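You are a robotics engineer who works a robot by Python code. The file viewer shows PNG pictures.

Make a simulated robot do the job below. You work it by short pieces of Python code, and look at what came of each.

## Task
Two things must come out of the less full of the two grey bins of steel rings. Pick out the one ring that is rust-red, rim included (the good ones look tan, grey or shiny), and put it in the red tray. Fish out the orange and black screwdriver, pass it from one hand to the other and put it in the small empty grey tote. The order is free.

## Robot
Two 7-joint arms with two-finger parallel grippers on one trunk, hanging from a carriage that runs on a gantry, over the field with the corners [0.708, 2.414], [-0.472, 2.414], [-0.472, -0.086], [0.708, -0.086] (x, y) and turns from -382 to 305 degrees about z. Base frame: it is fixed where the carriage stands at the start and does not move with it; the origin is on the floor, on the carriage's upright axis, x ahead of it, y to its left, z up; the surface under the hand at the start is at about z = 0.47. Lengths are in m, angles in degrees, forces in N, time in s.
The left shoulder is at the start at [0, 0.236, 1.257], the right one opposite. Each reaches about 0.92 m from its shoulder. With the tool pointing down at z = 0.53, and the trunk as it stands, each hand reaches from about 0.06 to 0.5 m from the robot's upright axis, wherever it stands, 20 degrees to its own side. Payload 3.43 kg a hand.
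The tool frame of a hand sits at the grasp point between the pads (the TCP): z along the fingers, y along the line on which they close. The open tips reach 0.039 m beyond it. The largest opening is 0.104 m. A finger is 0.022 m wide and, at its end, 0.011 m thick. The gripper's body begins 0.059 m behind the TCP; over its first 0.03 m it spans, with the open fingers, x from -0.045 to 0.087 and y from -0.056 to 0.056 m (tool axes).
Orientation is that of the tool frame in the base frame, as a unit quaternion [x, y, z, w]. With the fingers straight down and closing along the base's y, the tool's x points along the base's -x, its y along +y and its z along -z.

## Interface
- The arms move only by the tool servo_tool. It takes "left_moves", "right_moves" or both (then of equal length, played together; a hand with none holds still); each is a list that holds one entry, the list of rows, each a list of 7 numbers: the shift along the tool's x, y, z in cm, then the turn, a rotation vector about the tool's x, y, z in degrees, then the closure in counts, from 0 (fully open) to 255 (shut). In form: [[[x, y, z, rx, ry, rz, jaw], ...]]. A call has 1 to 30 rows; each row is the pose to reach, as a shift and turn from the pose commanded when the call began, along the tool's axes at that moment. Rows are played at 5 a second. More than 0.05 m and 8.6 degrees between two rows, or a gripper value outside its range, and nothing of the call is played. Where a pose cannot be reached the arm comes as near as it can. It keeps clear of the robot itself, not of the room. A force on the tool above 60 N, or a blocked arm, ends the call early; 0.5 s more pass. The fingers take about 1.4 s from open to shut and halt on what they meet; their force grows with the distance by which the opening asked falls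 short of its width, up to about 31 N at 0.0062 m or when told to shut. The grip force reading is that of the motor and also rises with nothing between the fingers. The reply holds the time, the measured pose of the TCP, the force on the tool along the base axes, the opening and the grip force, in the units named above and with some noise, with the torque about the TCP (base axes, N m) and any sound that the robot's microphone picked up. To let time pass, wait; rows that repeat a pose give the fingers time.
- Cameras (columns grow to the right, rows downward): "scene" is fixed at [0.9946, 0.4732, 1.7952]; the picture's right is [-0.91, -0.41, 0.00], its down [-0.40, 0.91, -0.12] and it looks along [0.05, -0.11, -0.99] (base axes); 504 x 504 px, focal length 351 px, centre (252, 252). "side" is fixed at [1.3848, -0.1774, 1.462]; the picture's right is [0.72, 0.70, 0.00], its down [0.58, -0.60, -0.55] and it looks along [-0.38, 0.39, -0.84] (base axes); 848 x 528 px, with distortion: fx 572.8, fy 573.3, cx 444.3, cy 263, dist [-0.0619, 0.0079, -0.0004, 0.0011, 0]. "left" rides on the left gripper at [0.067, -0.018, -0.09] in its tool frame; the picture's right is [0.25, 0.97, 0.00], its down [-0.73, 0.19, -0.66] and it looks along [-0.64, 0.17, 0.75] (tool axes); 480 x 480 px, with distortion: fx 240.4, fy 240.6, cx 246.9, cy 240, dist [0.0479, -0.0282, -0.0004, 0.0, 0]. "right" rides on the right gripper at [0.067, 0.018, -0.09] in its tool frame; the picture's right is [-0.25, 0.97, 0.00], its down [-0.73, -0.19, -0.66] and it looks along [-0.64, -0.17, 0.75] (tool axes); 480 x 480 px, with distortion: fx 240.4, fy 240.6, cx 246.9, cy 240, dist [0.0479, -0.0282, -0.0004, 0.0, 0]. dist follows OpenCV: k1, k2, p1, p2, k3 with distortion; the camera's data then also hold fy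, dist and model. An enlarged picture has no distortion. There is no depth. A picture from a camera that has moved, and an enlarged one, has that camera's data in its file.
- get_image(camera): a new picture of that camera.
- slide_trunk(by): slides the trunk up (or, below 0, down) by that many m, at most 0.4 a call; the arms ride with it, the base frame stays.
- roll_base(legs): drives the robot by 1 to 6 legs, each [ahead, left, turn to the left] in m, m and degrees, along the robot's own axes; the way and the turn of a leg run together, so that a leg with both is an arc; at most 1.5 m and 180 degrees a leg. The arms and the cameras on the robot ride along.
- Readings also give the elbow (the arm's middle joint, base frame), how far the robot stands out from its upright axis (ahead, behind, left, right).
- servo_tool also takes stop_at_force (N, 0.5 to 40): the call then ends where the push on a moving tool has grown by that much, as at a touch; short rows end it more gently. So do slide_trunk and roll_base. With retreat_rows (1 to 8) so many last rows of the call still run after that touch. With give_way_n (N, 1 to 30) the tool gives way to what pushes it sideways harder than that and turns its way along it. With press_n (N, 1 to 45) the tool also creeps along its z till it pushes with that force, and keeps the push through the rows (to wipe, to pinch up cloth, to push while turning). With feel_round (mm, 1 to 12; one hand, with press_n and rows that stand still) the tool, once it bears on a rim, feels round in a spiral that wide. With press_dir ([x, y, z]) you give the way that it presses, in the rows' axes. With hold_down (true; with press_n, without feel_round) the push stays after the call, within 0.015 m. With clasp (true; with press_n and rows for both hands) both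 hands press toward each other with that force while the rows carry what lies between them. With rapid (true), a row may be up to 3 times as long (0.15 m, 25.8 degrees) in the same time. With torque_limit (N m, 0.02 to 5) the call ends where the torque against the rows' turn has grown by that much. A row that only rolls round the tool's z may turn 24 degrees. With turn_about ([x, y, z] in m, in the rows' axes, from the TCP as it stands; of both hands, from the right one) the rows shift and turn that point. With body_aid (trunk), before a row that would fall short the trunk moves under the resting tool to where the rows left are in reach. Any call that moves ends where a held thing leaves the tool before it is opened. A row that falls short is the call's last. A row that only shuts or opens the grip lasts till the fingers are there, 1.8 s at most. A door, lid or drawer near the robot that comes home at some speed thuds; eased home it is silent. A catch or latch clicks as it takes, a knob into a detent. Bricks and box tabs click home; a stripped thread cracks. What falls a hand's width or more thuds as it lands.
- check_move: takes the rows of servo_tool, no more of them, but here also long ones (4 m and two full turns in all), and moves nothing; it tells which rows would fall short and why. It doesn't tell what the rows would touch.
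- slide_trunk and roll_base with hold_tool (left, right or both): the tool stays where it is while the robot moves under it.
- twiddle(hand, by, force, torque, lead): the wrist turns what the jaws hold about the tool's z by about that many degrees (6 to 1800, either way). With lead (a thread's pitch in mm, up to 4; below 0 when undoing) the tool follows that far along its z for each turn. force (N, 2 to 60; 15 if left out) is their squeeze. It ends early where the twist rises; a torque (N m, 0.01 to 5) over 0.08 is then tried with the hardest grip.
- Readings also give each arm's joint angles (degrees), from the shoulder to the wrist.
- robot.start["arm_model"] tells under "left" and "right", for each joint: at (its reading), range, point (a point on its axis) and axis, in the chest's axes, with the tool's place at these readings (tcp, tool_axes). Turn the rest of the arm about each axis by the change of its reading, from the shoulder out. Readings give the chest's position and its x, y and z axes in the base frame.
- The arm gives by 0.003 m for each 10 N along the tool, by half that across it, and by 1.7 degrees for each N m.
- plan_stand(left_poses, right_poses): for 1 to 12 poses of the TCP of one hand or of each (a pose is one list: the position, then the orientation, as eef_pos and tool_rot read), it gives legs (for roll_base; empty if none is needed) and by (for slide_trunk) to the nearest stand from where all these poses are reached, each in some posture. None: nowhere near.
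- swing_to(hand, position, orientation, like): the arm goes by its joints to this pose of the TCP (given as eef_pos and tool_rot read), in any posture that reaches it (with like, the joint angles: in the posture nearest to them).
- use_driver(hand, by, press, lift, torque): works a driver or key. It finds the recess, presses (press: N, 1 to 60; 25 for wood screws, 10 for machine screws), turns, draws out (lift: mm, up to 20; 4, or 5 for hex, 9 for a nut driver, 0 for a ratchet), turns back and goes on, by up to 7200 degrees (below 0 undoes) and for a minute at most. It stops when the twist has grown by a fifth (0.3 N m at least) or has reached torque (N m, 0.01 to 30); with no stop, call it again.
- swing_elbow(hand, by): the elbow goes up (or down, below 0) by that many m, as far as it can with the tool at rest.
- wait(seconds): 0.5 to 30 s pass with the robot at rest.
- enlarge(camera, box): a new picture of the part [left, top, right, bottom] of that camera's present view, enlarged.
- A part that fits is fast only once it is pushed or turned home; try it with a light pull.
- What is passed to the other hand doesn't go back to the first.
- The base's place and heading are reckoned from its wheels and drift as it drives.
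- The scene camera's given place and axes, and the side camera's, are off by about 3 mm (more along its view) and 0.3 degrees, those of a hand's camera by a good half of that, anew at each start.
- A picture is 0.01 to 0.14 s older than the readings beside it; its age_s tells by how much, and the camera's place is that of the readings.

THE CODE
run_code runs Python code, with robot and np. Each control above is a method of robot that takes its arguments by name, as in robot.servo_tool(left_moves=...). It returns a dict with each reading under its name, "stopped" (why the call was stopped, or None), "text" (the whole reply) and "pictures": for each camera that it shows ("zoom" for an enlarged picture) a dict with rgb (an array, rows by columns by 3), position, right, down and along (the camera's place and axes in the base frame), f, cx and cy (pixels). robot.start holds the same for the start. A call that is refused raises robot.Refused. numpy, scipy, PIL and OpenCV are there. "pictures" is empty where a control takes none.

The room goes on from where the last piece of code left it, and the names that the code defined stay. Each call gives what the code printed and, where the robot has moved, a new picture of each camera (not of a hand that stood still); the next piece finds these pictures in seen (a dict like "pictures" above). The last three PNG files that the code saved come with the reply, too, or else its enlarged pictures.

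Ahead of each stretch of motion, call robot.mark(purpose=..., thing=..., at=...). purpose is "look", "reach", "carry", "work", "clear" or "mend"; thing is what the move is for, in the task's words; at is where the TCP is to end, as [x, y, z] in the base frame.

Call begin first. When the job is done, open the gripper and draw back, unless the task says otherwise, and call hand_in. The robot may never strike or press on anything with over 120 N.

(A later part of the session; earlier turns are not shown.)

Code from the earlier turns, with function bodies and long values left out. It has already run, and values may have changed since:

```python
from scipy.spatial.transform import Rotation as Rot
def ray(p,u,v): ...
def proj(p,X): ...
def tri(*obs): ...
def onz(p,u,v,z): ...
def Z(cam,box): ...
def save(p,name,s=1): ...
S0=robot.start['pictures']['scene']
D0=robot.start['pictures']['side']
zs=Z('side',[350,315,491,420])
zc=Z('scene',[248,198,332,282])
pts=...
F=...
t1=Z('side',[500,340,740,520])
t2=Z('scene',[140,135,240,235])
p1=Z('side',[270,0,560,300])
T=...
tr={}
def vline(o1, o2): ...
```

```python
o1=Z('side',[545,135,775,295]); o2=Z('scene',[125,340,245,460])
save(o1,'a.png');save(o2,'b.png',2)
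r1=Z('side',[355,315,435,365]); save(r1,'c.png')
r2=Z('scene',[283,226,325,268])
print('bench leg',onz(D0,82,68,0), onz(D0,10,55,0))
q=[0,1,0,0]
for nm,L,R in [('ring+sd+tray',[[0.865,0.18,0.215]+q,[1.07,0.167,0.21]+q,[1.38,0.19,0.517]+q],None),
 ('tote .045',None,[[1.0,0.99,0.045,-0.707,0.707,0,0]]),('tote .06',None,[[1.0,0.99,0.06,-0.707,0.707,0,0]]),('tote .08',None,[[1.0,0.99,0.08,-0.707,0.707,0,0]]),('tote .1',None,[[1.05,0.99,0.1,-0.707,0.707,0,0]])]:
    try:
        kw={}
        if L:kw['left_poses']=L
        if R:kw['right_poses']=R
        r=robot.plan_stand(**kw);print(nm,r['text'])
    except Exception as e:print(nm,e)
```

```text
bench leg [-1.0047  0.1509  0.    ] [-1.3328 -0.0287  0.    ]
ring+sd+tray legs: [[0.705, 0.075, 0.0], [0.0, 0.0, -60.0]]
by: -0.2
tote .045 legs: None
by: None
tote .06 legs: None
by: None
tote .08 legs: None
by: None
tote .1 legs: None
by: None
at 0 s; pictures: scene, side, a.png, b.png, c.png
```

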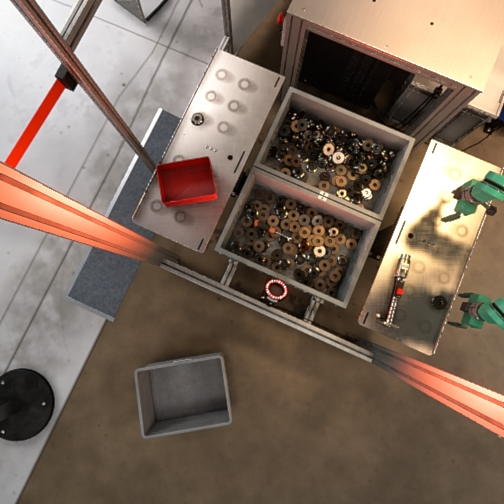

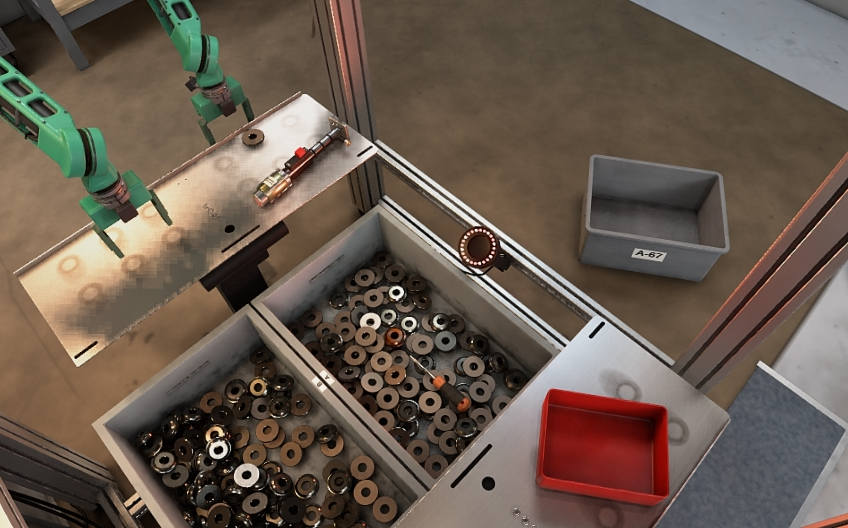

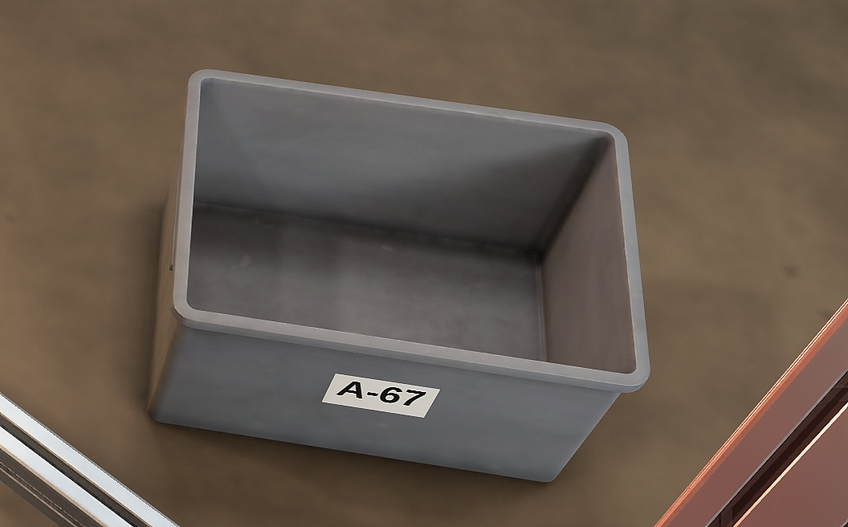

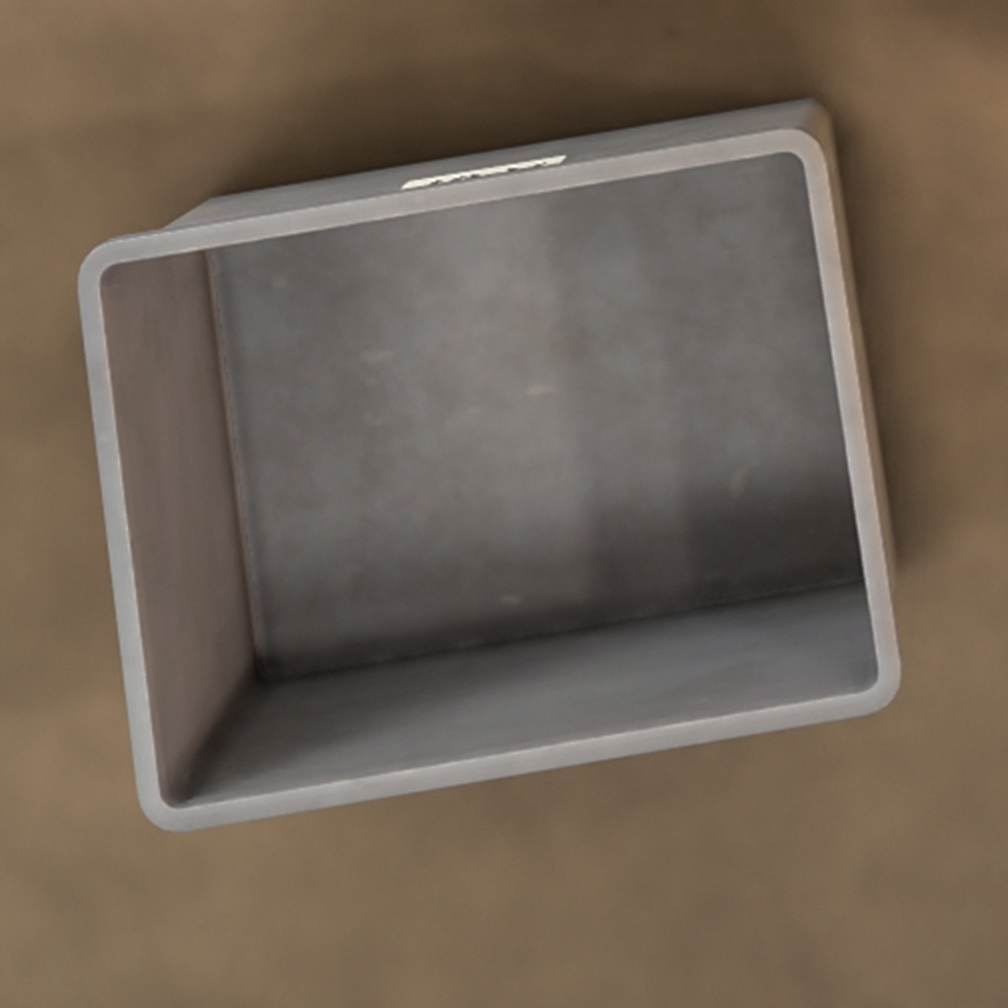

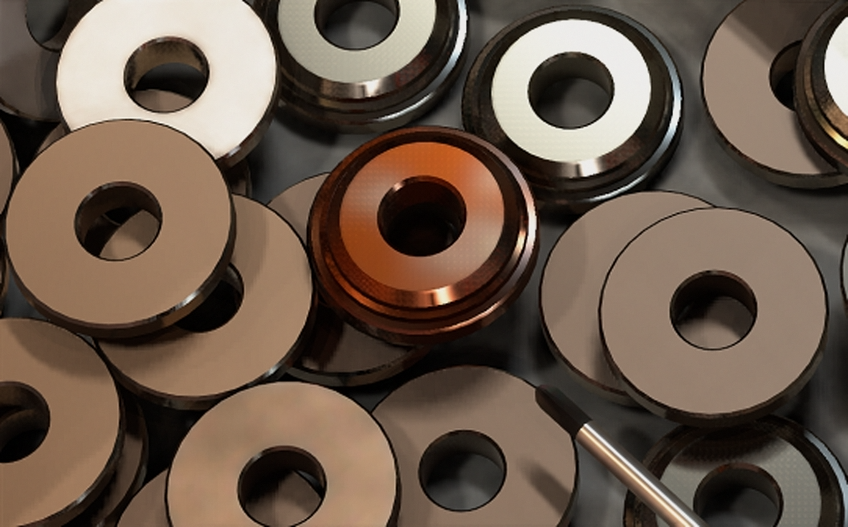

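```python
TT={'a':((203,80),(876,684)),'b':((612,133),(168,804)),'c':((633,372),(103,270)),'d':((188,305),(800,155)),'floor_b':((541,256),(260,680)),'out_c':((552,483),(208,196)),'out_d':((150,418),(818,100))}
tt={}
for k,(a,b) in TT.items():
    X,e=tri((o1,*a),(o2,b[0]/2,b[1]/2));tt[k]=X;print(k,X,e)
AM=robot.start['arm_model']
def fk(hand,qd,full=False):
    m=AM[hand];R=np.eye(3);t=np.zeros(3);P=[]
    for i in range(7):
        a=np.array(m['axis'][i]);a=a/np.linalg.norm(a);p=np.array(m['point'][i])
        P.append(R@p+t)
        Ri=Rot.from_rotvec(a*np.radians(qd[i]-m['at'][i])).as_matrix()
        t=R@(p-Ri@p)+t;R=R@Ri
    pos=R@np.array(m['tcp'])+t;Rt=R@np.array(m['tool_axes']).T
    return (pos,Rt,np.array(P)) if full else (pos,Rt)
from scipy.optimize import least_squares
def ik(hand,pos,Rt,q0,w=1e-5,marg=0):
    rg=np.array(AM[hand]['range'],float);lo=rg[:,0]+marg;hi=rg[:,1]-marg;q0=np.clip(q0,lo+1e-3,hi-1e-3)
    def f(q):
        p,R=fk(hand,q);return np.r_[p-pos,0.2*Rot.from_matrix(R@Rt.T).as_rotvec(),w*(q-q0)]
    s=least_squares(f,q0,bounds=(lo,hi),x_scale=50);e=f(s.x)
    return s.x,np.linalg.norm(e[:3]),np.degrees(np.linalg.norm(e[3:6])/0.2)
for h in('left','right'):
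    print(h,fk(h,[0,0,0,2,0,0,0],True))
for z in(0.07,0.08,0.09,0.1,0.12,0.15):
  for x in (0.95,1.0,1.05):
    r=robot.plan_stand(right_poses=[[x,0.99,z,-0.707,0.707,0,0]]);print(z,x,r['text'].replace('\n',' '))
save(r2,'a.png',2)
```

```text
a [0.8593 1.023  0.1725] [0.0004, 0.0004]
b [1.1716 1.2232 0.1814] [0.0002, 0.0002]
c [1.3205 0.9966 0.1796] [0.0002, 0.0002]
d [1.0083 0.7939 0.1765] [0.0004, 0.0004]
floor_b [ 1.1732  1.2255 -0.0016] [0.0006, 0.0006]
out_c [1.3194 0.991  0.0047] [0.0014, 0.0014]
out_d [ 1.0118  0.7949 -0.0002] [0.0011, 0.0011]
left (array([ 0.0207,  0.2359, -0.9154]), array([[-0.9994, -0.    ,  0.035 ],
       [-0.0001,  1.    , -0.0001],
       [-0.035 , -0.0001, -0.9994]]), array([[ 0.    ,  0.2359,  0.1028],
       [ 0.    ,  0.2359,  0.    ],
       [-0.    ,  0.2359, -0.1617],
       [ 0.0375,  0.2359, -0.3234],
       [ 0.0042,  0.2359, -0.4452],
       [ 0.0132,  0.2359, -0.7011],
       [ 0.0157,  0.2359, -0.771 ]]))
right (array([ 0.0206, -0.2361, -0.9154]), array([[-0.9994, -0.0001,  0.0348],
       [-0.0001,  1.    ,  0.    ],
       [-0.0348,  0.    , -0.9994]]), array([[ 0.    , -0.2359,  0.1028],
       [ 0.    , -0.2359,  0.    ],
       [ 0.    , -0.2359, -0.1617],
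       [ 0.0375, -0.2359, -0.3234],
       [ 0.0043, -0.236 , -0.4452],
       [ 0.0132, -0.236 , -0.7011],
       [ 0.0156, -0.236 , -0.771 ]]))
0.07 0.95 legs: None by: None
0.07 1.0 legs: None by: None
0.07 1.05 legs: None by: None
0.08 0.95 legs: None by: None
0.08 1.0 legs: None by: None
0.08 1.05 legs: None by: None
0.09 0.95 legs: None by: None
0.09 1.0 legs: None by: None
0.09 1.05 legs: None by: None
0.1 0.95 legs: None by: None
0.1 1.0 legs: None by: None
0.1 1.05 legs: None by: None
0.12 0.95 legs: None by: None
0.12 1.0 legs: None by: None
0.12 1.05 legs: None by: None
0.15 0.95 legs: None by: None
0.15 1.0 legs: None by: None
0.15 1.05 legs: None by: None
at 0 s; pictures: scene, side, a.png
```

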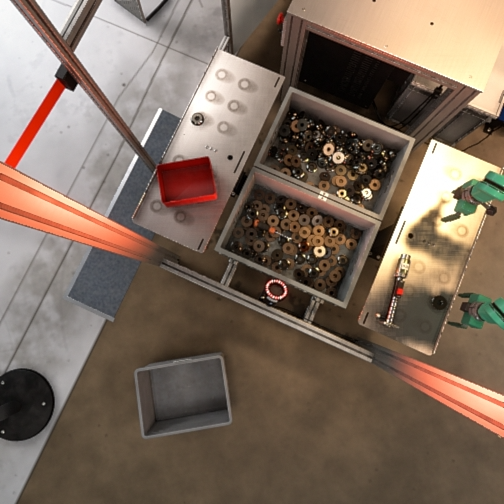

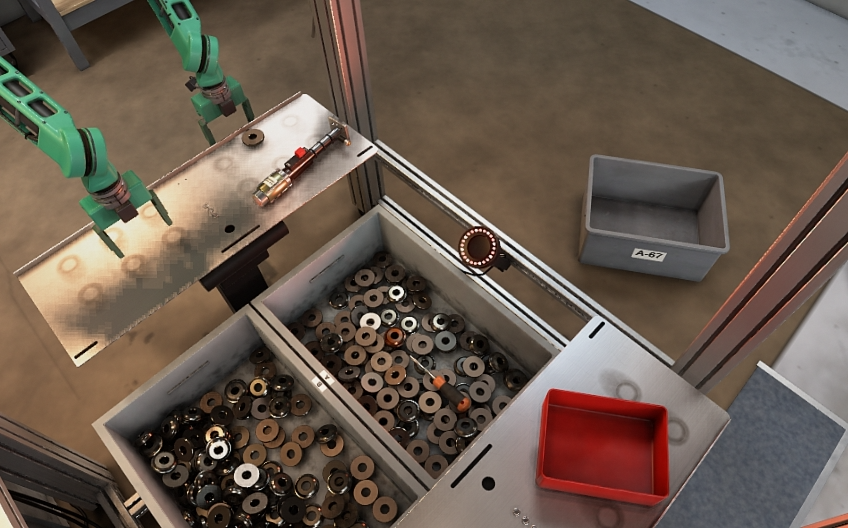

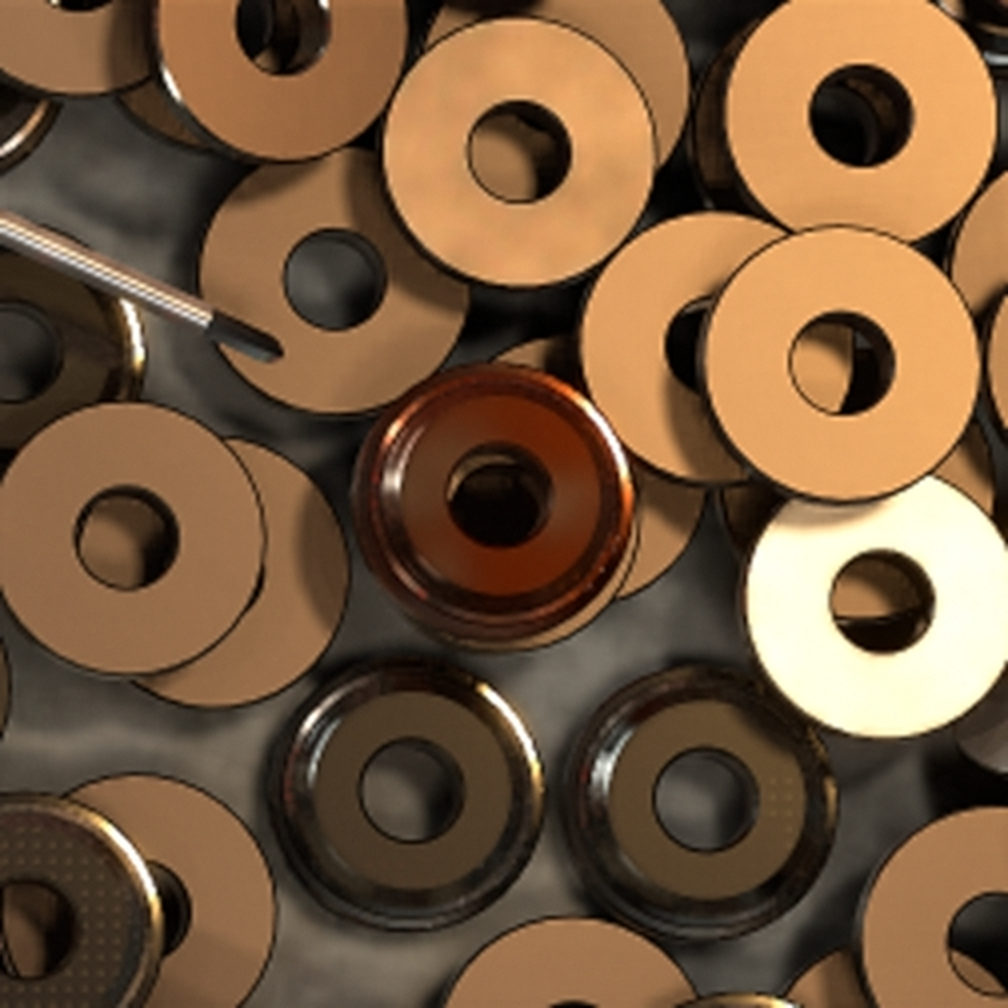

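```python
def Rq(q): return Rot.from_quat(q).as_matrix()
RD=np.diag([-1.,1,-1])
def Rz(a): return Rot.from_euler('z',a,degrees=True).as_matrix()
def Rx(a): return Rot.from_euler('x',a,degrees=True).as_matrix()
def Ry(a): return Rot.from_euler('y',a,degrees=True).as_matrix()
def row(p0,R0,p,R,jaw):
    return list(map(float,np.r_[100*R0.T@(np.array(p)-p0),np.degrees(Rot.from_matrix(R0.T@R).as_rotvec()),jaw]))
st=robot.start
p0=np.array(st['right_eef_pos']);R0=Rq(st['right_tool_rot'])
for dx,dy in((0.03,0),(0.06,0),(0.03,-0.06),(0.08,-0.08),(0.12,0)):
  for d in(0.87,0.89,0.90,0.91,0.92):
    r=robot.check_move(right_moves=[[row(p0,R0,[0.2,-0.236+dy,0.5],RD,0),row(p0,R0,[dx,-0.236+dy,1.2565-d],RD,0)]])
    print(dx,dy,d,r['text'].replace('\n',' | ')[:400])
for P in([0.1,0.3,0.08],[0.1,0.3,0.1],[0.1,0.3,0.15],[0.1,0.3,0.2],[0.95,0.99,0.2],[0.95,0.99,0.3]):
    print(P,robot.plan_stand(right_poses=[P+[0,1,0,0]])['text'].replace('\n',' '))
```

```text
0.03 0 0.87 right hand would fall short: row 2 (row 2: joint 3, 5, 7 at its end (1 is at the shoulder); short by 0.094 m and 2.0 degrees; another posture of the arm reaches the last pose; with body_aid the robot looks for a place from which the rows are in reach)
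0.03 0 0.89 right hand would fall short: row 2 (row 2: joint 5 at its end (1 is at the shoulder); short by 0.158 m and 0.0 degrees; another posture of the arm reaches the last pose; with body_aid the robot looks for a place from which the rows are in reach)
0.03 0 0.9 right hand would fall short: row 2 (row 2: joint 3, 5, 7 at its end (1 is at the shoulder); short by 0.113 m and 2.0 degrees; another posture of the arm reaches the last pose; with body_aid the robot looks for a place from which the rows are in reach)
0.03 0 0.91 right hand would fall short: row 2 (row 2: joint 3, 5, 7 at its end (1 is at the shoulder); short by 0.128 m and 2.0 degrees; another posture of the arm reaches the last pose; with body_aid the robot looks for a place from which the rows are in reach)
0.03 0 0.92 right hand would fall short: row 2 (row 2: joint 5 at its end (1 is at the shoulder); short by 0.181 m and 0.0 degrees; another posture of the arm reaches the last pose; with body_aid the robot looks for a place from which the rows are in reach)
0.06 0 0.87 right hand would fall short: row 2 (row 2: joint 3, 5, 7 at its end (1 is at the shoulder); short by 0.07 m and 2.0 degrees; another posture of the arm reaches the last pose; with body_aid the robot looks for a place from which the rows are in reach)
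0.06 0 0.89 right hand would fall short: row 2 (row 2: joint 5 at its end (1 is at the shoulder); short by 0.139 m and 0.0 degrees; another posture of the arm reaches the last pose; with body_aid the robot looks for a place from which the rows are in reach)
0.06 0 0.9 right hand would fall short: row 2 (row 2: joint 5 at its end (1 is at the shoulder); short by 0.146 m and 0.0 degrees; another posture of the arm reaches the last pose; with body_aid the robot looks for a place from which the rows are in reach)
0.06 0 0.91 right hand would fall short: row 2 (row 2: joint 3, 5, 7 at its end (1 is at the shoulder); short by 0.106 m and 2.0 degrees; another posture of the arm reaches the last pose; with body_aid the robot looks for a place from which the rows are in reach)
0.06 0 0.92 right hand would fall short: row 2 (row 2: joint 3, 5, 7 at its end (1 is at the shoulder); short by 0.121 m and 2.0 degrees; the last pose is in reach with the trunk moved by -0.1 m; with body_aid the robot looks for a place from which the rows are in reach)
0.03 -0.06 0.87 right hand would fall short: row 2 (row 2: joint 5 at its end (1 is at the shoulder); short by 0.136 m and 0.0 degrees; another posture of the arm reaches the last pose; with body_aid the robot looks for a place from which the rows are in reach)
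0.03 -0.06 0.89 right hand would fall short: row 2 (row 2: joint 3, 5 at its end (1 is at the shoulder); short by 0.087 m and 2.0 degrees; another posture of the arm reaches the last pose; with body_aid the robot looks for a place from which the rows are in reach)
0.03 -0.06 0.9 right hand would fall short: row 2 (row 2: joint 5 at its end (1 is at the shoulder); short by 0.16 m and 0.0 degrees; another posture of the arm reaches the last pose; with body_aid the robot looks for a place from which the rows are in reach)
0.03 -0.06 0.91 right hand would fall short: row 2 (row 2: joint 3, 5 at its end (1 is at the shoulder); short by 0.105 m and 2.0 degrees; another posture of the arm reaches the last pose; with body_aid the robot looks for a place from which the rows are in reach)
0.03 -0.06 0.92 right hand would fall short: row 2 (row 2: joint 3, 5 at its end (1 is at the shoulder); short by 0.119 m and 2.0 degrees; the last pose is in reach with the trunk moved by -0.1 m; with body_aid the robot looks for a place from which the rows are in reach)
0.08 -0.08 0.87 right hand would fall short: row 2 (row 2: joint 3, 5 at its end (1 is at the shoulder); short by 0.032 m and 3.0 degrees; another posture of the arm reaches the last pose; with body_aid the robot looks for a place from which the rows are in reach)
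0.08 -0.08 0.89 right hand would fall short: row 2 (row 2: joint 5 at its end (1 is at the shoulder); short by 0.12 m and 0.0 degrees; another posture of the arm reaches the last pose; with body_aid the robot looks for a place from which the rows are in reach)
0.08 -0.08 0.9 right hand would fall short: row 2 (row 2: joint 3, 5 at its end (1 is at the shoulder); short by 0.072 m and 2.0 degrees; another posture of the arm reaches the last pose; with body_aid the robot looks for a place from which the rows are in reach)
0.08 -0.08 0.91 right hand would fall short: row 2 (row 2: joint 5 at its end (1 is at the shoulder); short by 0.137 m and 0.0 degrees; another posture of the arm reaches the last pose; with body_aid the robot looks for a place from which the rows are in reach)
0.08 -0.08 0.92 right hand would fall short: row 2 (row 2: joint 5 at its end (1 is at the shoulder); short by 0.146 m and 0.0 degrees; the last pose is in reach with the trunk moved by -0.1 m; with body_aid the robot looks for a place from which the rows are in reach)
0.12 0 0.87 right hand would fall short: row 2 (row 2: joint 3, 5, 7 at its end (1 is at the shoulder); short by 0.049 m and 2.0 degrees; another posture of the arm reaches the last pose; with body_aid the robot looks for a place from which the rows are in reach)
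0.12 0 0.89 right hand would fall short: row 2 (row 2: joint 3, 5, 7 at its end (1 is at the shoulder); short by 0.061 m and 2.0 degrees; another posture of the arm reaches the last pose; with body_aid the robot looks for a place from which the rows are in reach)
0.12 0 0.9 right hand would fall short: row 2 (row 2: joint 5 at its end (1 is at the shoulder); short by 0.115 m and 0.0 degrees; another posture of the arm reaches the last pose; with body_aid the robot looks for a place from which the rows are in reach)
0.12 0 0.91 right hand would fall short: row 2 (row 2: joint 5 at its end (1 is at the shoulder); short by 0.125 m and 0.0 degrees; another posture of the arm reaches the last pose; with body_aid the robot looks for a place from which the rows are in reach)
0.12 0 0.92 right hand would fall short: row 2 (row 2: joint 3, 5, 7 at its end (1 is at the shoulder); short by 0.094 m and 2.0 degrees; the last pose is in reach with the trunk moved by -0.1 m; with body_aid the robot looks for a place from which the rows are in reach)
[0.1, 0.3, 0.08] legs: None by: None
[0.1, 0.3, 0.1] legs: None by: None
[0.1, 0.3, 0.15] legs: None by: None
[0.1, 0.3, 0.2] legs: [[0.075, 0.375, 0.0]] by: -0.2
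[0.95, 0.99, 0.2] legs: [[0.7048, 1.125, 0.0], [0.0, 0.0, 30.0]] by: -0.2
[0.95, 0.99, 0.3] legs: [[0.7048, 1.125, 0.0], [0.0, 0.0, 30.0]] by: -0.2
at 0 s; pictures: scene, side
```

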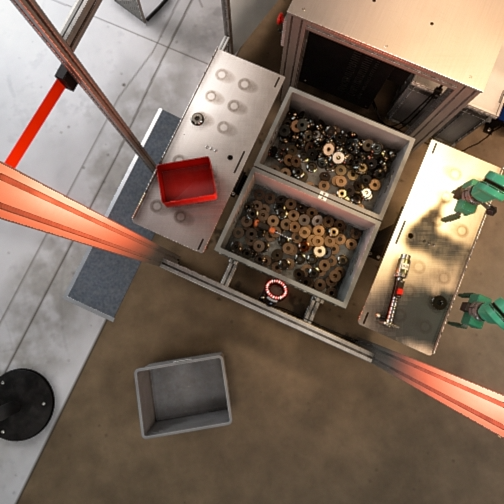

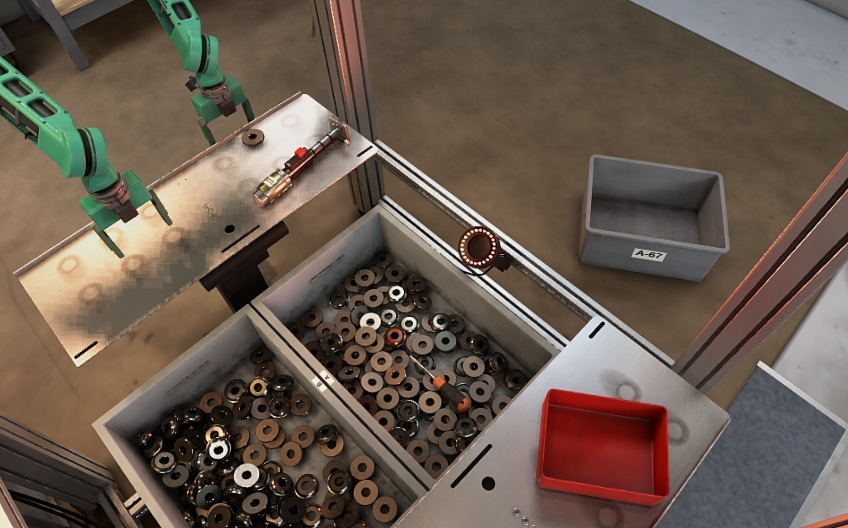

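```python
print('tool switch top',tri((D0,300,153),(S0,400,292)))
qL0=np.array(st['left_joint angles']);qR0=np.array(st['right_joint angles'])
CH=0.9865
def toC(p,R,base,ch=CH):
    B=Rz(base[2]);return B.T@(np.array(p)-[base[0],base[1],ch]),B.T@R
def track(hand,q,poses,n=12,verbose=True,marg=3):
    p0,R0=fk(hand,q);out=[]
    for nm,p,R in poses:
        rv=Rot.from_matrix(R0.T@R).as_rotvec();mx=0
        for s in np.linspace(0,1,n+1)[1:]:
            q,e,er=ik(hand,p0+s*(p-p0),R0@Rot.from_rotvec(s*rv).as_matrix(),q,w=2e-5,marg=marg);mx=max(mx,e+er*0.0035)
        P=fk(hand,q,True)[2]
        if verbose:print(hand,nm,np.round(q),'err %.4f'%mx,'elbow',np.round(P[3],3))
        p0,R0=p,R;out.append(q)
    return out
base=(0.70,-0.03,-15)
Lp=[('carry',*toC([0.865,0.18,0.35],Rz(3)@RD,base)),('ring',*toC([0.865,0.18,0.216],Rz(3)@RD,base)),('up',*toC([0.95,0.18,0.5],Rz(3)@RD,base)),('over',*toC([1.2,0.18,0.63],RD,base)),('over tray',*toC([1.38,0.19,0.62],RD,base)),('tray',*toC([1.38,0.19,0.517],RD,base)),('over tray',*toC([1.38,0.19,0.62],RD,base)),('over',*toC([1.1,0.17,0.58],RD,base)),('sd',*toC([1.09,0.167,0.22],RD,base))]
ql=track('left',qL0,Lp)
Rp=[('carry',np.array([0.40,-0.13,0.75-1.2565]),RD)]
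qr=track('right',qR0,Rp)
# handover in chest frame
for hz,hx in((-0.36,0.42),(-0.36,0.36),(-0.42,0.40)):
  for aL,aR,pit in((50,50,0),(55,55,-15),(40,65,-15)):
    Hc=np.array([hx,0,hz])
    Rl=Ry(pit)@Rx(-aL)@RD; Rr=Ry(pit)@Rx(aR)@RD@Ry(20)
    print('--',hz,hx,aL,aR,pit,'zL',Rl[:,2],'zR',Rr[:,2])
    track('left',ql[-1],[('H',Hc-0.022*Rl[:,2],Rl)])
    Rr=Ry(pit)@Rx(aR)@RD@Ry(-20)
    track('right',qr[-1],[('Hflip',Hc+0.045*Rl[:,0]-0.026*Rr[:,2],Rr)])
    track('right',[10,10,10,70,-20,-80,-20],[('Hnat',Hc+0.045*Rl[:,0]-0.026*Rr[:,2],Rr)])
```

```text
tool switch top (array([0.5071, 0.2501, 0.5121]), [0.001, 0.001])
left carry [  5. -62.  23. 103.  21. -76.  34.] err 0.0000 elbow [-0.216  0.216 -0.224]
left ring [  5. -42.  14.  77.  15. -57.  28.] err 0.0000 elbow [-0.152  0.222 -0.28 ]
left up [  10.  -63.   35.  118.   35. -109.   44.] err 0.0000 elbow [-0.184  0.205 -0.234]
left over [  13.  -19.   59.   74.   61. -148.   63.] err 0.0000 elbow [ 0.076  0.253 -0.254]
left over tray [  14.   31.   29.   41.   44. -126.   45.] err 0.0000 elbow [ 0.235  0.296 -0.186]
left tray [  14.   35.   16.   36.   34. -106.   34.] err 0.0000 elbow [ 0.237  0.296 -0.202]
left over tray [  14.   31.   30.   40.   44. -126.   45.] err 0.0000 elbow [ 0.235  0.296 -0.186]
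left over [  10.  -38.   51.   96.   53. -139.   58.] err 0.0000 elbow [-0.028  0.231 -0.276]
left sd [ 10.  -6.  11.  53.  19. -68.  24.] err 0.0000 elbow [ 0.032  0.241 -0.319]
right carry [-15.  -1.   1. 100. 136. 125. 151.] err 0.0048 elbow [ 0.035 -0.227 -0.323]
-- -0.36 0.42 50 50 0 zL [ 0.     -0.766  -0.6428] zR [-0.342   0.7198 -0.604 ]
left H [  -7.  -19.   46.   80.   89. -117.   57.] err 0.0000 elbow [ 0.052  0.229 -0.281]
right Hflip [-18.   1. -13. 137. 161. 125. 169.] err 0.0916 elbow [ 0.006 -0.234 -0.328]
right Hnat [-12. -36.  32. 112.  67. -88.  48.] err 0.0000 elbow [-0.069 -0.251 -0.295]
-- -0.36 0.42 55 55 -15 zL [ 0.1485 -0.8192 -0.554 ] zR [-0.1909  0.7698 -0.6091]
left H [  -6.  -24.   40.   89.   85. -103.   36.] err 0.0000 elbow [ 0.014  0.234 -0.293]
right Hflip [-22.  -4. -13. 140. 161. 111. 169.] err 0.1362 elbow [-0.021 -0.244 -0.327]
right Hnat [-11. -38.  22. 116.  70. -68.  21.] err 0.0000 elbow [-0.107 -0.257 -0.293]
-- -0.36 0.42 40 65 -15 zL [ 0.1983 -0.6428 -0.7399] zR [-0.2276  0.8517 -0.4721]
left H [ -13.  -25.   44.   93.   69. -106.   47.] err 0.0000 elbow [ 0.018  0.232 -0.287]
right Hflip [-21.  -2. -13. 139. 161. 115. 169.] err 0.1752 elbow [-0.013 -0.241 -0.327]
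right Hnat [ -7. -37.  21. 110.  86. -71.  12.] err 0.0000 elbow [-0.104 -0.248 -0.295]
-- -0.36 0.36 50 50 0 zL [ 0.     -0.766  -0.6428] zR [-0.342   0.7198 -0.604 ]
left H [  -9.  -32.   47.   92.   88. -116.   57.] err 0.0000 elbow [-0.007  0.237 -0.283]
right Hflip [-20.  -8. -11. 144. 161. 126. 169.] err 0.0969 elbow [-0.039 -0.25  -0.325]
right Hnat [-15. -46.  28. 124.  64. -83.  47.] err 0.0000 elbow [-0.128 -0.27  -0.277]
-- -0.36 0.36 55 55 -15 zL [ 0.1485 -0.8192 -0.554 ] zR [-0.1909  0.7698 -0.6091]
left H [  -7.  -36.   41.  101.   84. -101.   35.] err 0.0000 elbow [-0.046  0.242 -0.289]
right Hflip [-24. -15.  -7. 144. 161. 112. 169.] err 0.1414 elbow [-0.061 -0.264 -0.32 ]
right Hnat [-14. -49.  19. 125.  69. -62.  17.] err 0.0000 elbow [-0.164 -0.277 -0.266]
-- -0.36 0.36 40 65 -15 zL [ 0.1983 -0.6428 -0.7399] zR [-0.2276  0.8517 -0.4721]
left H [ -15.  -37.   44.  104.   67. -104.   48.] err 0.0000 elbow [-0.04   0.247 -0.285]
right Hflip [-23. -13.  -8. 144. 161. 116. 169.] err 0.1790 elbow [-0.053 -0.259 -0.322]
right Hnat [ -8. -47.  19. 119.  87. -67.   8.] err 0.0000 elbow [-0.161 -0.259 -0.27 ]
-- -0.42 0.4 50 50 0 zL [ 0.     -0.766  -0.6428] zR [-0.342   0.7198 -0.604 ]
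left H [  -8.  -22.   40.   81.   85. -110.   48.] err 0.0000 elbow [ 0.026  0.232 -0.292]
right Hflip [-20.  -3. -13. 133. 161. 119. 169.] err 0.1143 elbow [-0.018 -0.242 -0.327]
right Hnat [-13. -37.  23. 112.  65. -79.  39.] err 0.0000 elbow [-0.095 -0.258 -0.296]
-- -0.42 0.4 55 55 -15 zL [ 0.1485 -0.8192 -0.554 ] zR [-0.1909  0.7698 -0.6091]
left H [ -7. -26.  34.  89.  83. -96.  27.] err 0.0000 elbow [-0.011  0.237 -0.3  ]
right Hflip [-24.  -8. -13. 136. 161. 106. 169.] err 0.1580 elbow [-0.043 -0.255 -0.324]
right Hnat [-12. -38.  16. 113.  73. -61.  10.] err 0.0000 elbow [-0.125 -0.262 -0.29 ]
-- -0.42 0.4 40 65 -15 zL [ 0.1983 -0.6428 -0.7399] zR [-0.2276  0.8517 -0.4721]
left H [-13. -28.  38.  94.  65. -97.  39.] err 0.0000 elbow [-0.012  0.239 -0.295]
right Hflip [-23.  -7. -13. 136. 161. 109. 169.] err 0.1961 elbow [-0.036 -0.251 -0.325]
right Hnat [ -7. -36.  16. 106.  90. -66.   1.] err 0.0000 elbow [-0.117 -0.25  -0.295]
at 0 s; pictures: none, as the robot has not moved
```

```python
from scipy.interpolate import CubicSpline, PchipInterpolator
from scipy.spatial.transform import Slerp
cur=dict(robot.start)
def upd(r):
    global cur
    cur.update({k:v for k,v in r.items() if k not in('pictures','text')});return r
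def pose(h): return np.array(cur[h+'_eef_pos']),Rq(cur[h+'_tool_rot'])
JAW={'left':0,'right':0}
def w2j(w): return float(np.clip(255*(1-w/0.104),0,255))
def dense(h,wps,r=0.06,start=None):
    """wps: (pos,R,jaw); corners rounded. returns dense samples & cost-length"""
    p0,R0=start or pose(h)
    P=[p0]+[np.array(w[0],float) for w in wps];Rs=[R0]+[w[1] for w in wps];J=[JAW[h]]+[w[2] for w in wps]
    L=[max(np.linalg.norm(P[i+1]-P[i]),np.degrees(Rot.from_matrix(Rs[i].T@Rs[i+1]).magnitude())*0.05/8.6,1e-4) for i in range(len(wps))]
    S=np.r_[0,np.cumsum(L)];s=np.linspace(0,S[-1],600)
    rv=np.array([Rot.from_matrix(R0.T@R).as_rotvec() for R in Rs])
    sl=Slerp(S,Rot.from_matrix(Rs))
    X=np.c_[np.array([np.interp(s,S,np.array(P)[:,k]) for k in range(3)]).T,Rot.from_matrix(R0.T@sl(s).as_matrix()).as_rotvec(),np.interp(s,S,J)]
    if len(wps)>1 and r>0:
        k=max(1,min(int(r/S[-1]*600),int(min(L[0],L[-1])/S[-1]*600)));pad=np.r_[2*X[0]-X[k:0:-1],X,2*X[-1]-X[-2:-k-2:-1]]
        ker=np.ones(2*k+1)/(2*k+1);X=np.array([np.convolve(pad[:,i],ker,'valid') for i in range(7)]).T
    return p0,R0,X,S[-1]
def ease(n,ramp=0.25):
    t=(np.arange(n)+0.5)/n;v=np.minimum(1,np.minimum(t,1-t)/ramp+0.15);c=np.cumsum(v);return c/c[-1]
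def mkrows(h,wps,n=None,r=0.06,vmax=0.046,start=None):
    p0,R0,X,L=dense(h,wps,r,start)
    if n is None:
        n=2
        while n<30 and np.max(np.diff(np.r_[0,ease(n)]))*L>vmax:n+=1
    u=ease(n)*599;Y=np.array([np.interp(u,np.arange(600),X[:,k]) for k in range(7)]).T
    return [list(map(float,np.r_[100*R0.T@(y[:3]-p0),np.degrees(y[3:6]),np.clip(round(y[6]),0,255)])) for y in Y]
def plan(L=None,R=None,**kw):
    d={}
    if L:d['left']=L
    if R:d['right']=R
    n=kw.pop('n',None) or max(len(mkrows(h,w,**kw)) for h,w in d.items())
    return {h+'_moves':[mkrows(h,w,n=n,**kw)] for h,w in d.items()}
def chk(m):
    t=robot.check_move(**m)['text'];print(len(list(m.values())[0][0]),'rows:',t);return t
def show(r):
    print('stopped',r['stopped'],'t',r.get('time'))
    for h in('left','right'):
        print(h,r[h+'_eef_pos'],r[h+'_tool_rot'],'F',r[h+'_contact_force'],'w',r[h+'_grip_width'],'gf',r[h+'_gripper_force'],'q',r[h+'_joint angles'],'elb',r[h+'_elbow'])
    print({k:v for k,v in r.items() if not k.startswith(('left','right')) and k not in('pictures','text','stopped','time')})
def go(m,**kw):
    r=upd(robot.servo_tool(**m,**kw))
    for h in('left','right'):
        if h+'_moves' in m:JAW[h]=m[h+'_moves'][0][-1][6]
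    show(r);return r
base=(0.695,-0.03,-15)
pc,Rc=toC([0.865,0.18,0.63],Rz(3)@RD,base,0);print(pc)
m1=plan(L=[([0.245,0.208,0.53],Rz(5)@RD,30),(pc,Rc,w2j(0.069))],R=[([0.43,-0.15,0.70],RD,0)])
chk(m1);print(np.round(m1['left_moves'][0],1))
# handover geometry (chest frame) and the right hand's waiting pose
Hc=np.array([0.40,0,-0.37]);RlH=Ry(-10)@Rx(-50)@RD;RrH=Ry(-10)@Rx(50)@RD@Ry(-20)
pRH=Hc+0.045*RlH[:,0]-0.026*RrH[:,2];pRW=pRH-0.14*RrH[:,2]+[0,-0.04,-0.05]
qw=track('right',[10,10,10,70,-20,-80,-20],[('wait',pRW,RrH),('H',pRH,RrH)]);print(pRW,pRH)
q1=track('right',qR0,[('lift',np.array([0.43,-0.15,0.70-1.2565]),RD)])[0]
for s in np.linspace(0,1,9):
    p,R=fk('right',q1+s*(qw[0]-q1));print(np.round(p+[0,0,1.2565],3),np.round(R[:,2],2))
```

```text
[0.1099 0.2468 0.63  ]
7 rows: every row is in reach
[[  0.4   0.1  -1.7   0.    0.   -1.3   8. ]
 [  1.9   0.6  -5.3   0.    0.   -4.4  25. ]
 [  4.2   1.3  -8.3   0.    0.   -7.4  40. ]
 [  7.2   2.2 -10.8   0.    0.  -10.5  54. ]
 [ 10.4   3.1 -13.2   0.    0.  -13.6  67. ]
 [ 13.6   4.  -15.5   0.    0.  -16.7  80. ]
 [ 15.    4.4 -16.6   0.    0.  -18.   86. ]]
right wait [  23.  -56.   28.  127.   90. -107.   20.] err 0.0000 elbow [-0.161 -0.169 -0.252]
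right H [-14. -43.  27. 117.  62. -71.  31.] err 0.0000 elbow [-0.116 -0.265 -0.284]
[ 0.2824 -0.1595 -0.3389] [ 0.3442 -0.0187 -0.3639]
right lift [-11.   6.  -3.  90. 143. 113. 154.] err 0.0056 elbow [ 0.059 -0.224 -0.321]
[ 0.43 -0.15  0.7 ] [ 0.  0. -1.]
[ 0.489 -0.242  0.729] [ 0.4  -0.26 -0.88]
[ 0.527 -0.303  0.8  ] [ 0.71 -0.4  -0.58]
[ 0.538 -0.321  0.889] [ 0.91 -0.36 -0.21]
[ 0.522 -0.297  0.966] [ 0.99 -0.14  0.09]
[ 0.485 -0.245  1.008] [0.96 0.18 0.2 ]
[ 0.43  -0.189  1.006] [0.86 0.51 0.1 ]
[ 0.362 -0.156  0.968] [ 0.68  0.71 -0.18]
[ 0.282 -0.159  0.918] [ 0.44  0.72 -0.54]
at 0 s; pictures: scene, side
```

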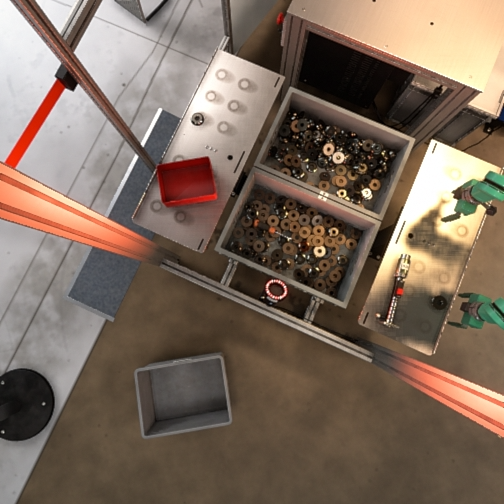

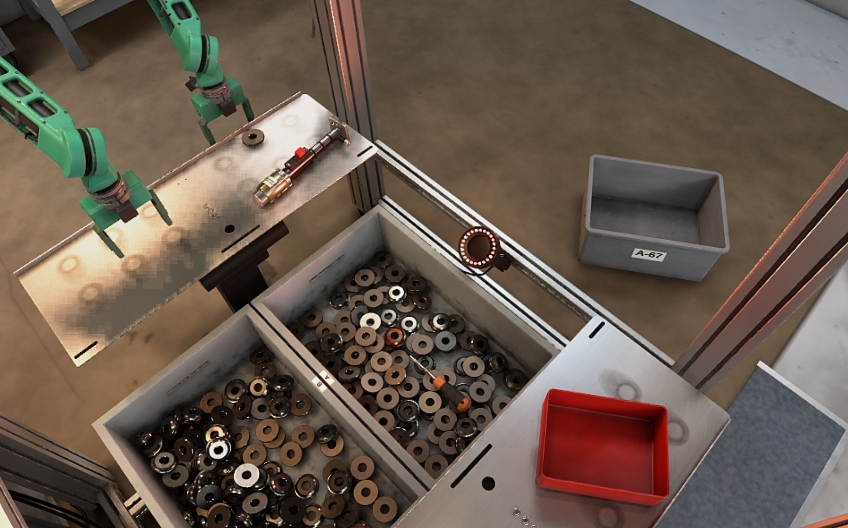

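```python
cal0=dict(L1=Z('left',[70,120,190,240]),L2=Z('left',[290,165,410,285]),pose=pose('left'),w=cur['left_grip_width'],full=robot.get_image(camera='left')['pictures']['left'])
Hc=np.array([0.44,0.02,-0.38])
pRH=Hc+0.045*RlH[:,0]-0.026*RrH[:,2];pRW=pRH-0.14*RrH[:,2]+[0,-0.03,-0.05]
qw=track('right',[10,10,10,70,-20,-80,-20],[('wait',pRW,RrH),('H',pRH,RrH)]);print(pRW,pRH)
robot.mark(purpose='reach',thing='rust-red ring',at=[0.865,0.18,0.216])
m1=plan(L=[([0.245,0.208,0.53],Rz(5)@RD,30),(pc,Rc,w2j(0.069))],R=[([0.45,-0.14,0.67],RD,w2j(0.065))],n=8)
r=go(m1)
robot.mark(purpose='reach',thing='screwdriver (right hand made ready to take it over)',at=list(map(float,pRW+[0,0,1.2565])))
r=upd(robot.swing_to(hand='right',position=list(map(float,pRW+[0,0,1.2565])),orientation=list(map(float,Rot.from_matrix(RrH).as_quat())),like=list(map(float,qw[0]))));show(r)
```

```text
right wait [ 12. -48.  27. 123.  83. -96.  23.] err 0.0000 elbow [-0.141 -0.206 -0.273]
right H [-16. -34.  26. 110.  61. -71.  33.] err 0.0000 elbow [-0.072 -0.257 -0.3  ]
[ 0.3224 -0.1295 -0.3489] [ 0.3842  0.0013 -0.3739]
stopped None t 2.8
left [0.11, 0.2464, 0.6314] [-0.157, 0.988, -0.002, 0.0] F [0.1, 0.3, 0.2] w 0.0678 gf 0.0 q [5.8, -61.1, 19.9, 107.4, 22.2, -78.1, 34.4] elb [-0.2193, 0.2189, 1.0327]
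right [0.4507, -0.1389, 0.6695] [-0.002, 1.0, 0.0, -0.001] F [-0.1, 0.5, -1.1] w 0.0646 gf 0.0 q [-12.0, 8.3, 1.7, 76.6, 147.1, 104.9, 158.8] elb [0.0845, -0.2161, 0.9438]
{'trunk travel left (down, up)': [-0.27, 0.37], 'robot x, y, heading': [0.0005, -0.001, -0.1], 'stands out': [0.508, 0.289, 0.314, 0.32], 'chest position': [-0.0004, -0.0012, 1.2564], 'chest axes': [[1.0, 0.0, 0.0], [0.0, 1.0, 0.0], [0.0, 0.0, 1.0]]}
stopped None t 8.1
left [0.11, 0.2462, 0.6311] [-0.157, 0.988, -0.002, -0.001] F [0.1, 0.0, -1.1] w 0.0683 gf 0.1 q [5.7, -55.6, 10.8, 111.5, 22.4, -78.7, 34.7] elb [-0.2213, 0.2143, 1.0305]
right [0.3224, -0.1284, 0.9075] [0.037, 0.876, 0.421, 0.234] F [0.8, 0.0, -0.9] w 0.0646 gf 0.0 q [11.9, -43.7, 19.4, 126.0, 82.8, -96.2, 23.2] elb [-0.1379, -0.2083, 0.9794]
{'trunk travel left (down, up)': [-0.278, 0.362], 'robot x, y, heading': [0.0005, -0.001, -0.1], 'stands out': [0.351, 0.29, 0.314, 0.333], 'chest position': [0.0002, -0.0003, 1.2625], 'chest axes': [[1.0, 0.0, 0.0], [0.0, 1.0, 0.0], [0.0, 0.0, 1.0]]}
at 8 s; pictures: scene, right, left, side, 076_zoom.png, 077_zoom.png
```

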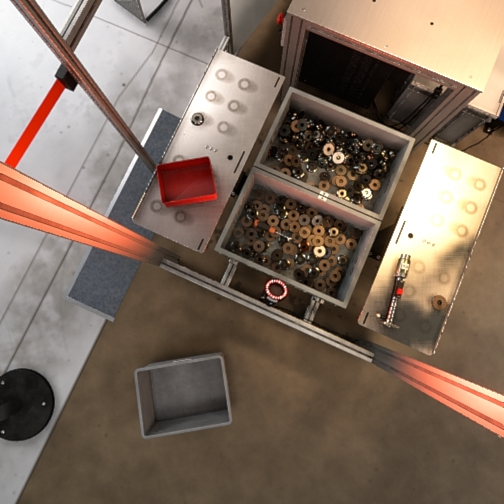

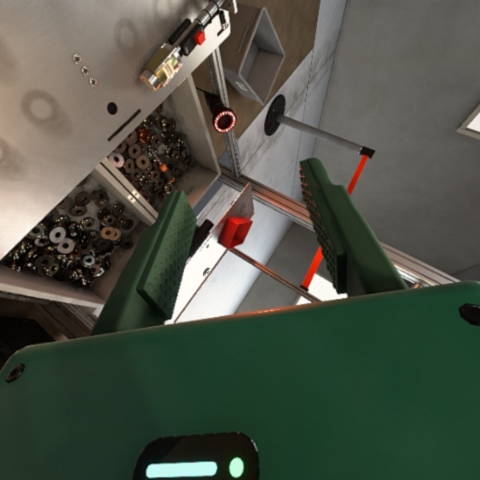

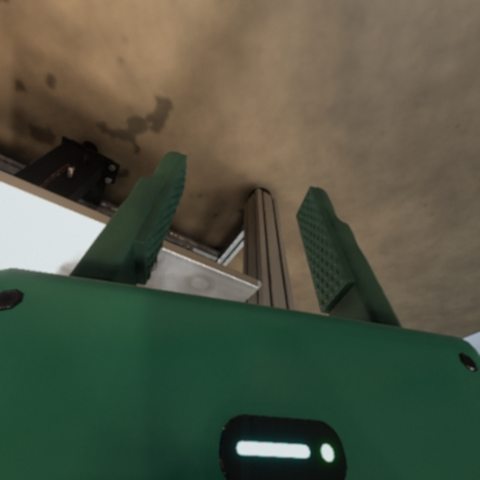

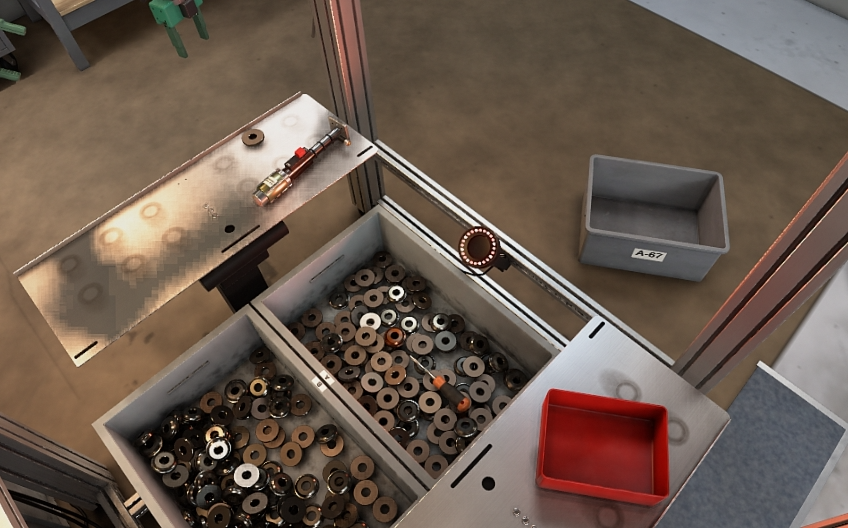

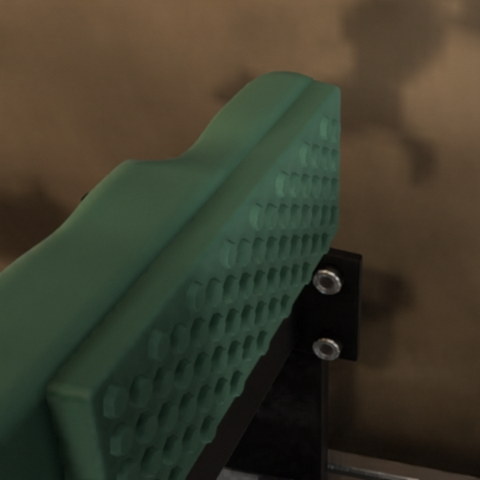

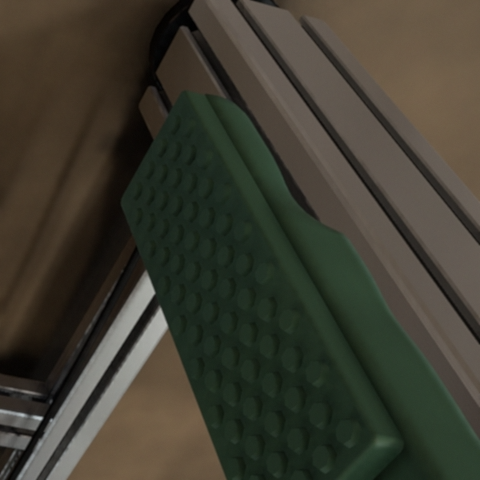

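```python
cal1=dict(L1=Z('left',[110,130,230,250]),L2=Z('left',[265,165,385,285]),pose=pose('left'),w=cur['left_grip_width'],full=seen['left'])
robot.mark(purpose='reach',thing='rust-red ring',at=[0.865,0.18,0.63])
r=upd(robot.roll_base(legs=[[0.695,0.062,-15]]));show(r);print(r['text'][:300])
```

```text
stopped stopped in leg 1: the robot was blocked (the scanner: something stands in the base's way); the commanded pose is now the measured one t 14.8
left [0.4333, 0.2392, 0.6319] [-0.098, 0.995, -0.001, 0.001] F [-0.4, -0.9, 0.5] w 0.0683 gf 0.1 q [5.8, -55.3, 10.6, 111.0, 22.2, -78.2, 34.5] elb [0.1036, 0.2484, 1.0279]
right [0.5987, -0.1594, 0.9065] [0.089, 0.871, 0.406, 0.26] F [0.7, 0.1, -0.2] w 0.0646 gf 0.0 q [11.9, -43.7, 19.4, 125.7, 82.8, -95.9, 22.7] elb [0.1296, -0.1817, 0.9821]
{'trunk travel left (down, up)': [-0.278, 0.362], 'robot x, y, heading': [0.2972, 0.0076, -7.1], 'stands out': [0.351, 0.289, 0.314, 0.333], 'chest position': [0.2938, 0.0076, 1.2641], 'chest axes': [[0.9927, -0.1204, 0.0], [0.1204, 0.9927, 0.0], [0.0, 0.0, 1.0]], 'stops so far': 1, 'stopped in leg 1': "the robot was blocked (the scanner: something stands in the base's way); the commanded pose is now the measured one"}
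time: 14.8
left_eef_pos: [0.4333, 0.2392, 0.6319]
left_tool_rot: [-0.098, 0.995, -0.001, 0.001]
left_contact_force: [-0.4, -0.9, 0.5]
left_ft_torque: [0.01, 0.01, -0.01]
left_grip_width: 0.0683
left_gripper_force: 0.1
left_joint angles: [5.8, -55.3, 10.6, 111.0, 22.2, -78.2, 34.5]
left_elbow: [0.103
at 15 s; pictures: scene, right, left, side, 082_zoom.png, 083_zoom.png
```

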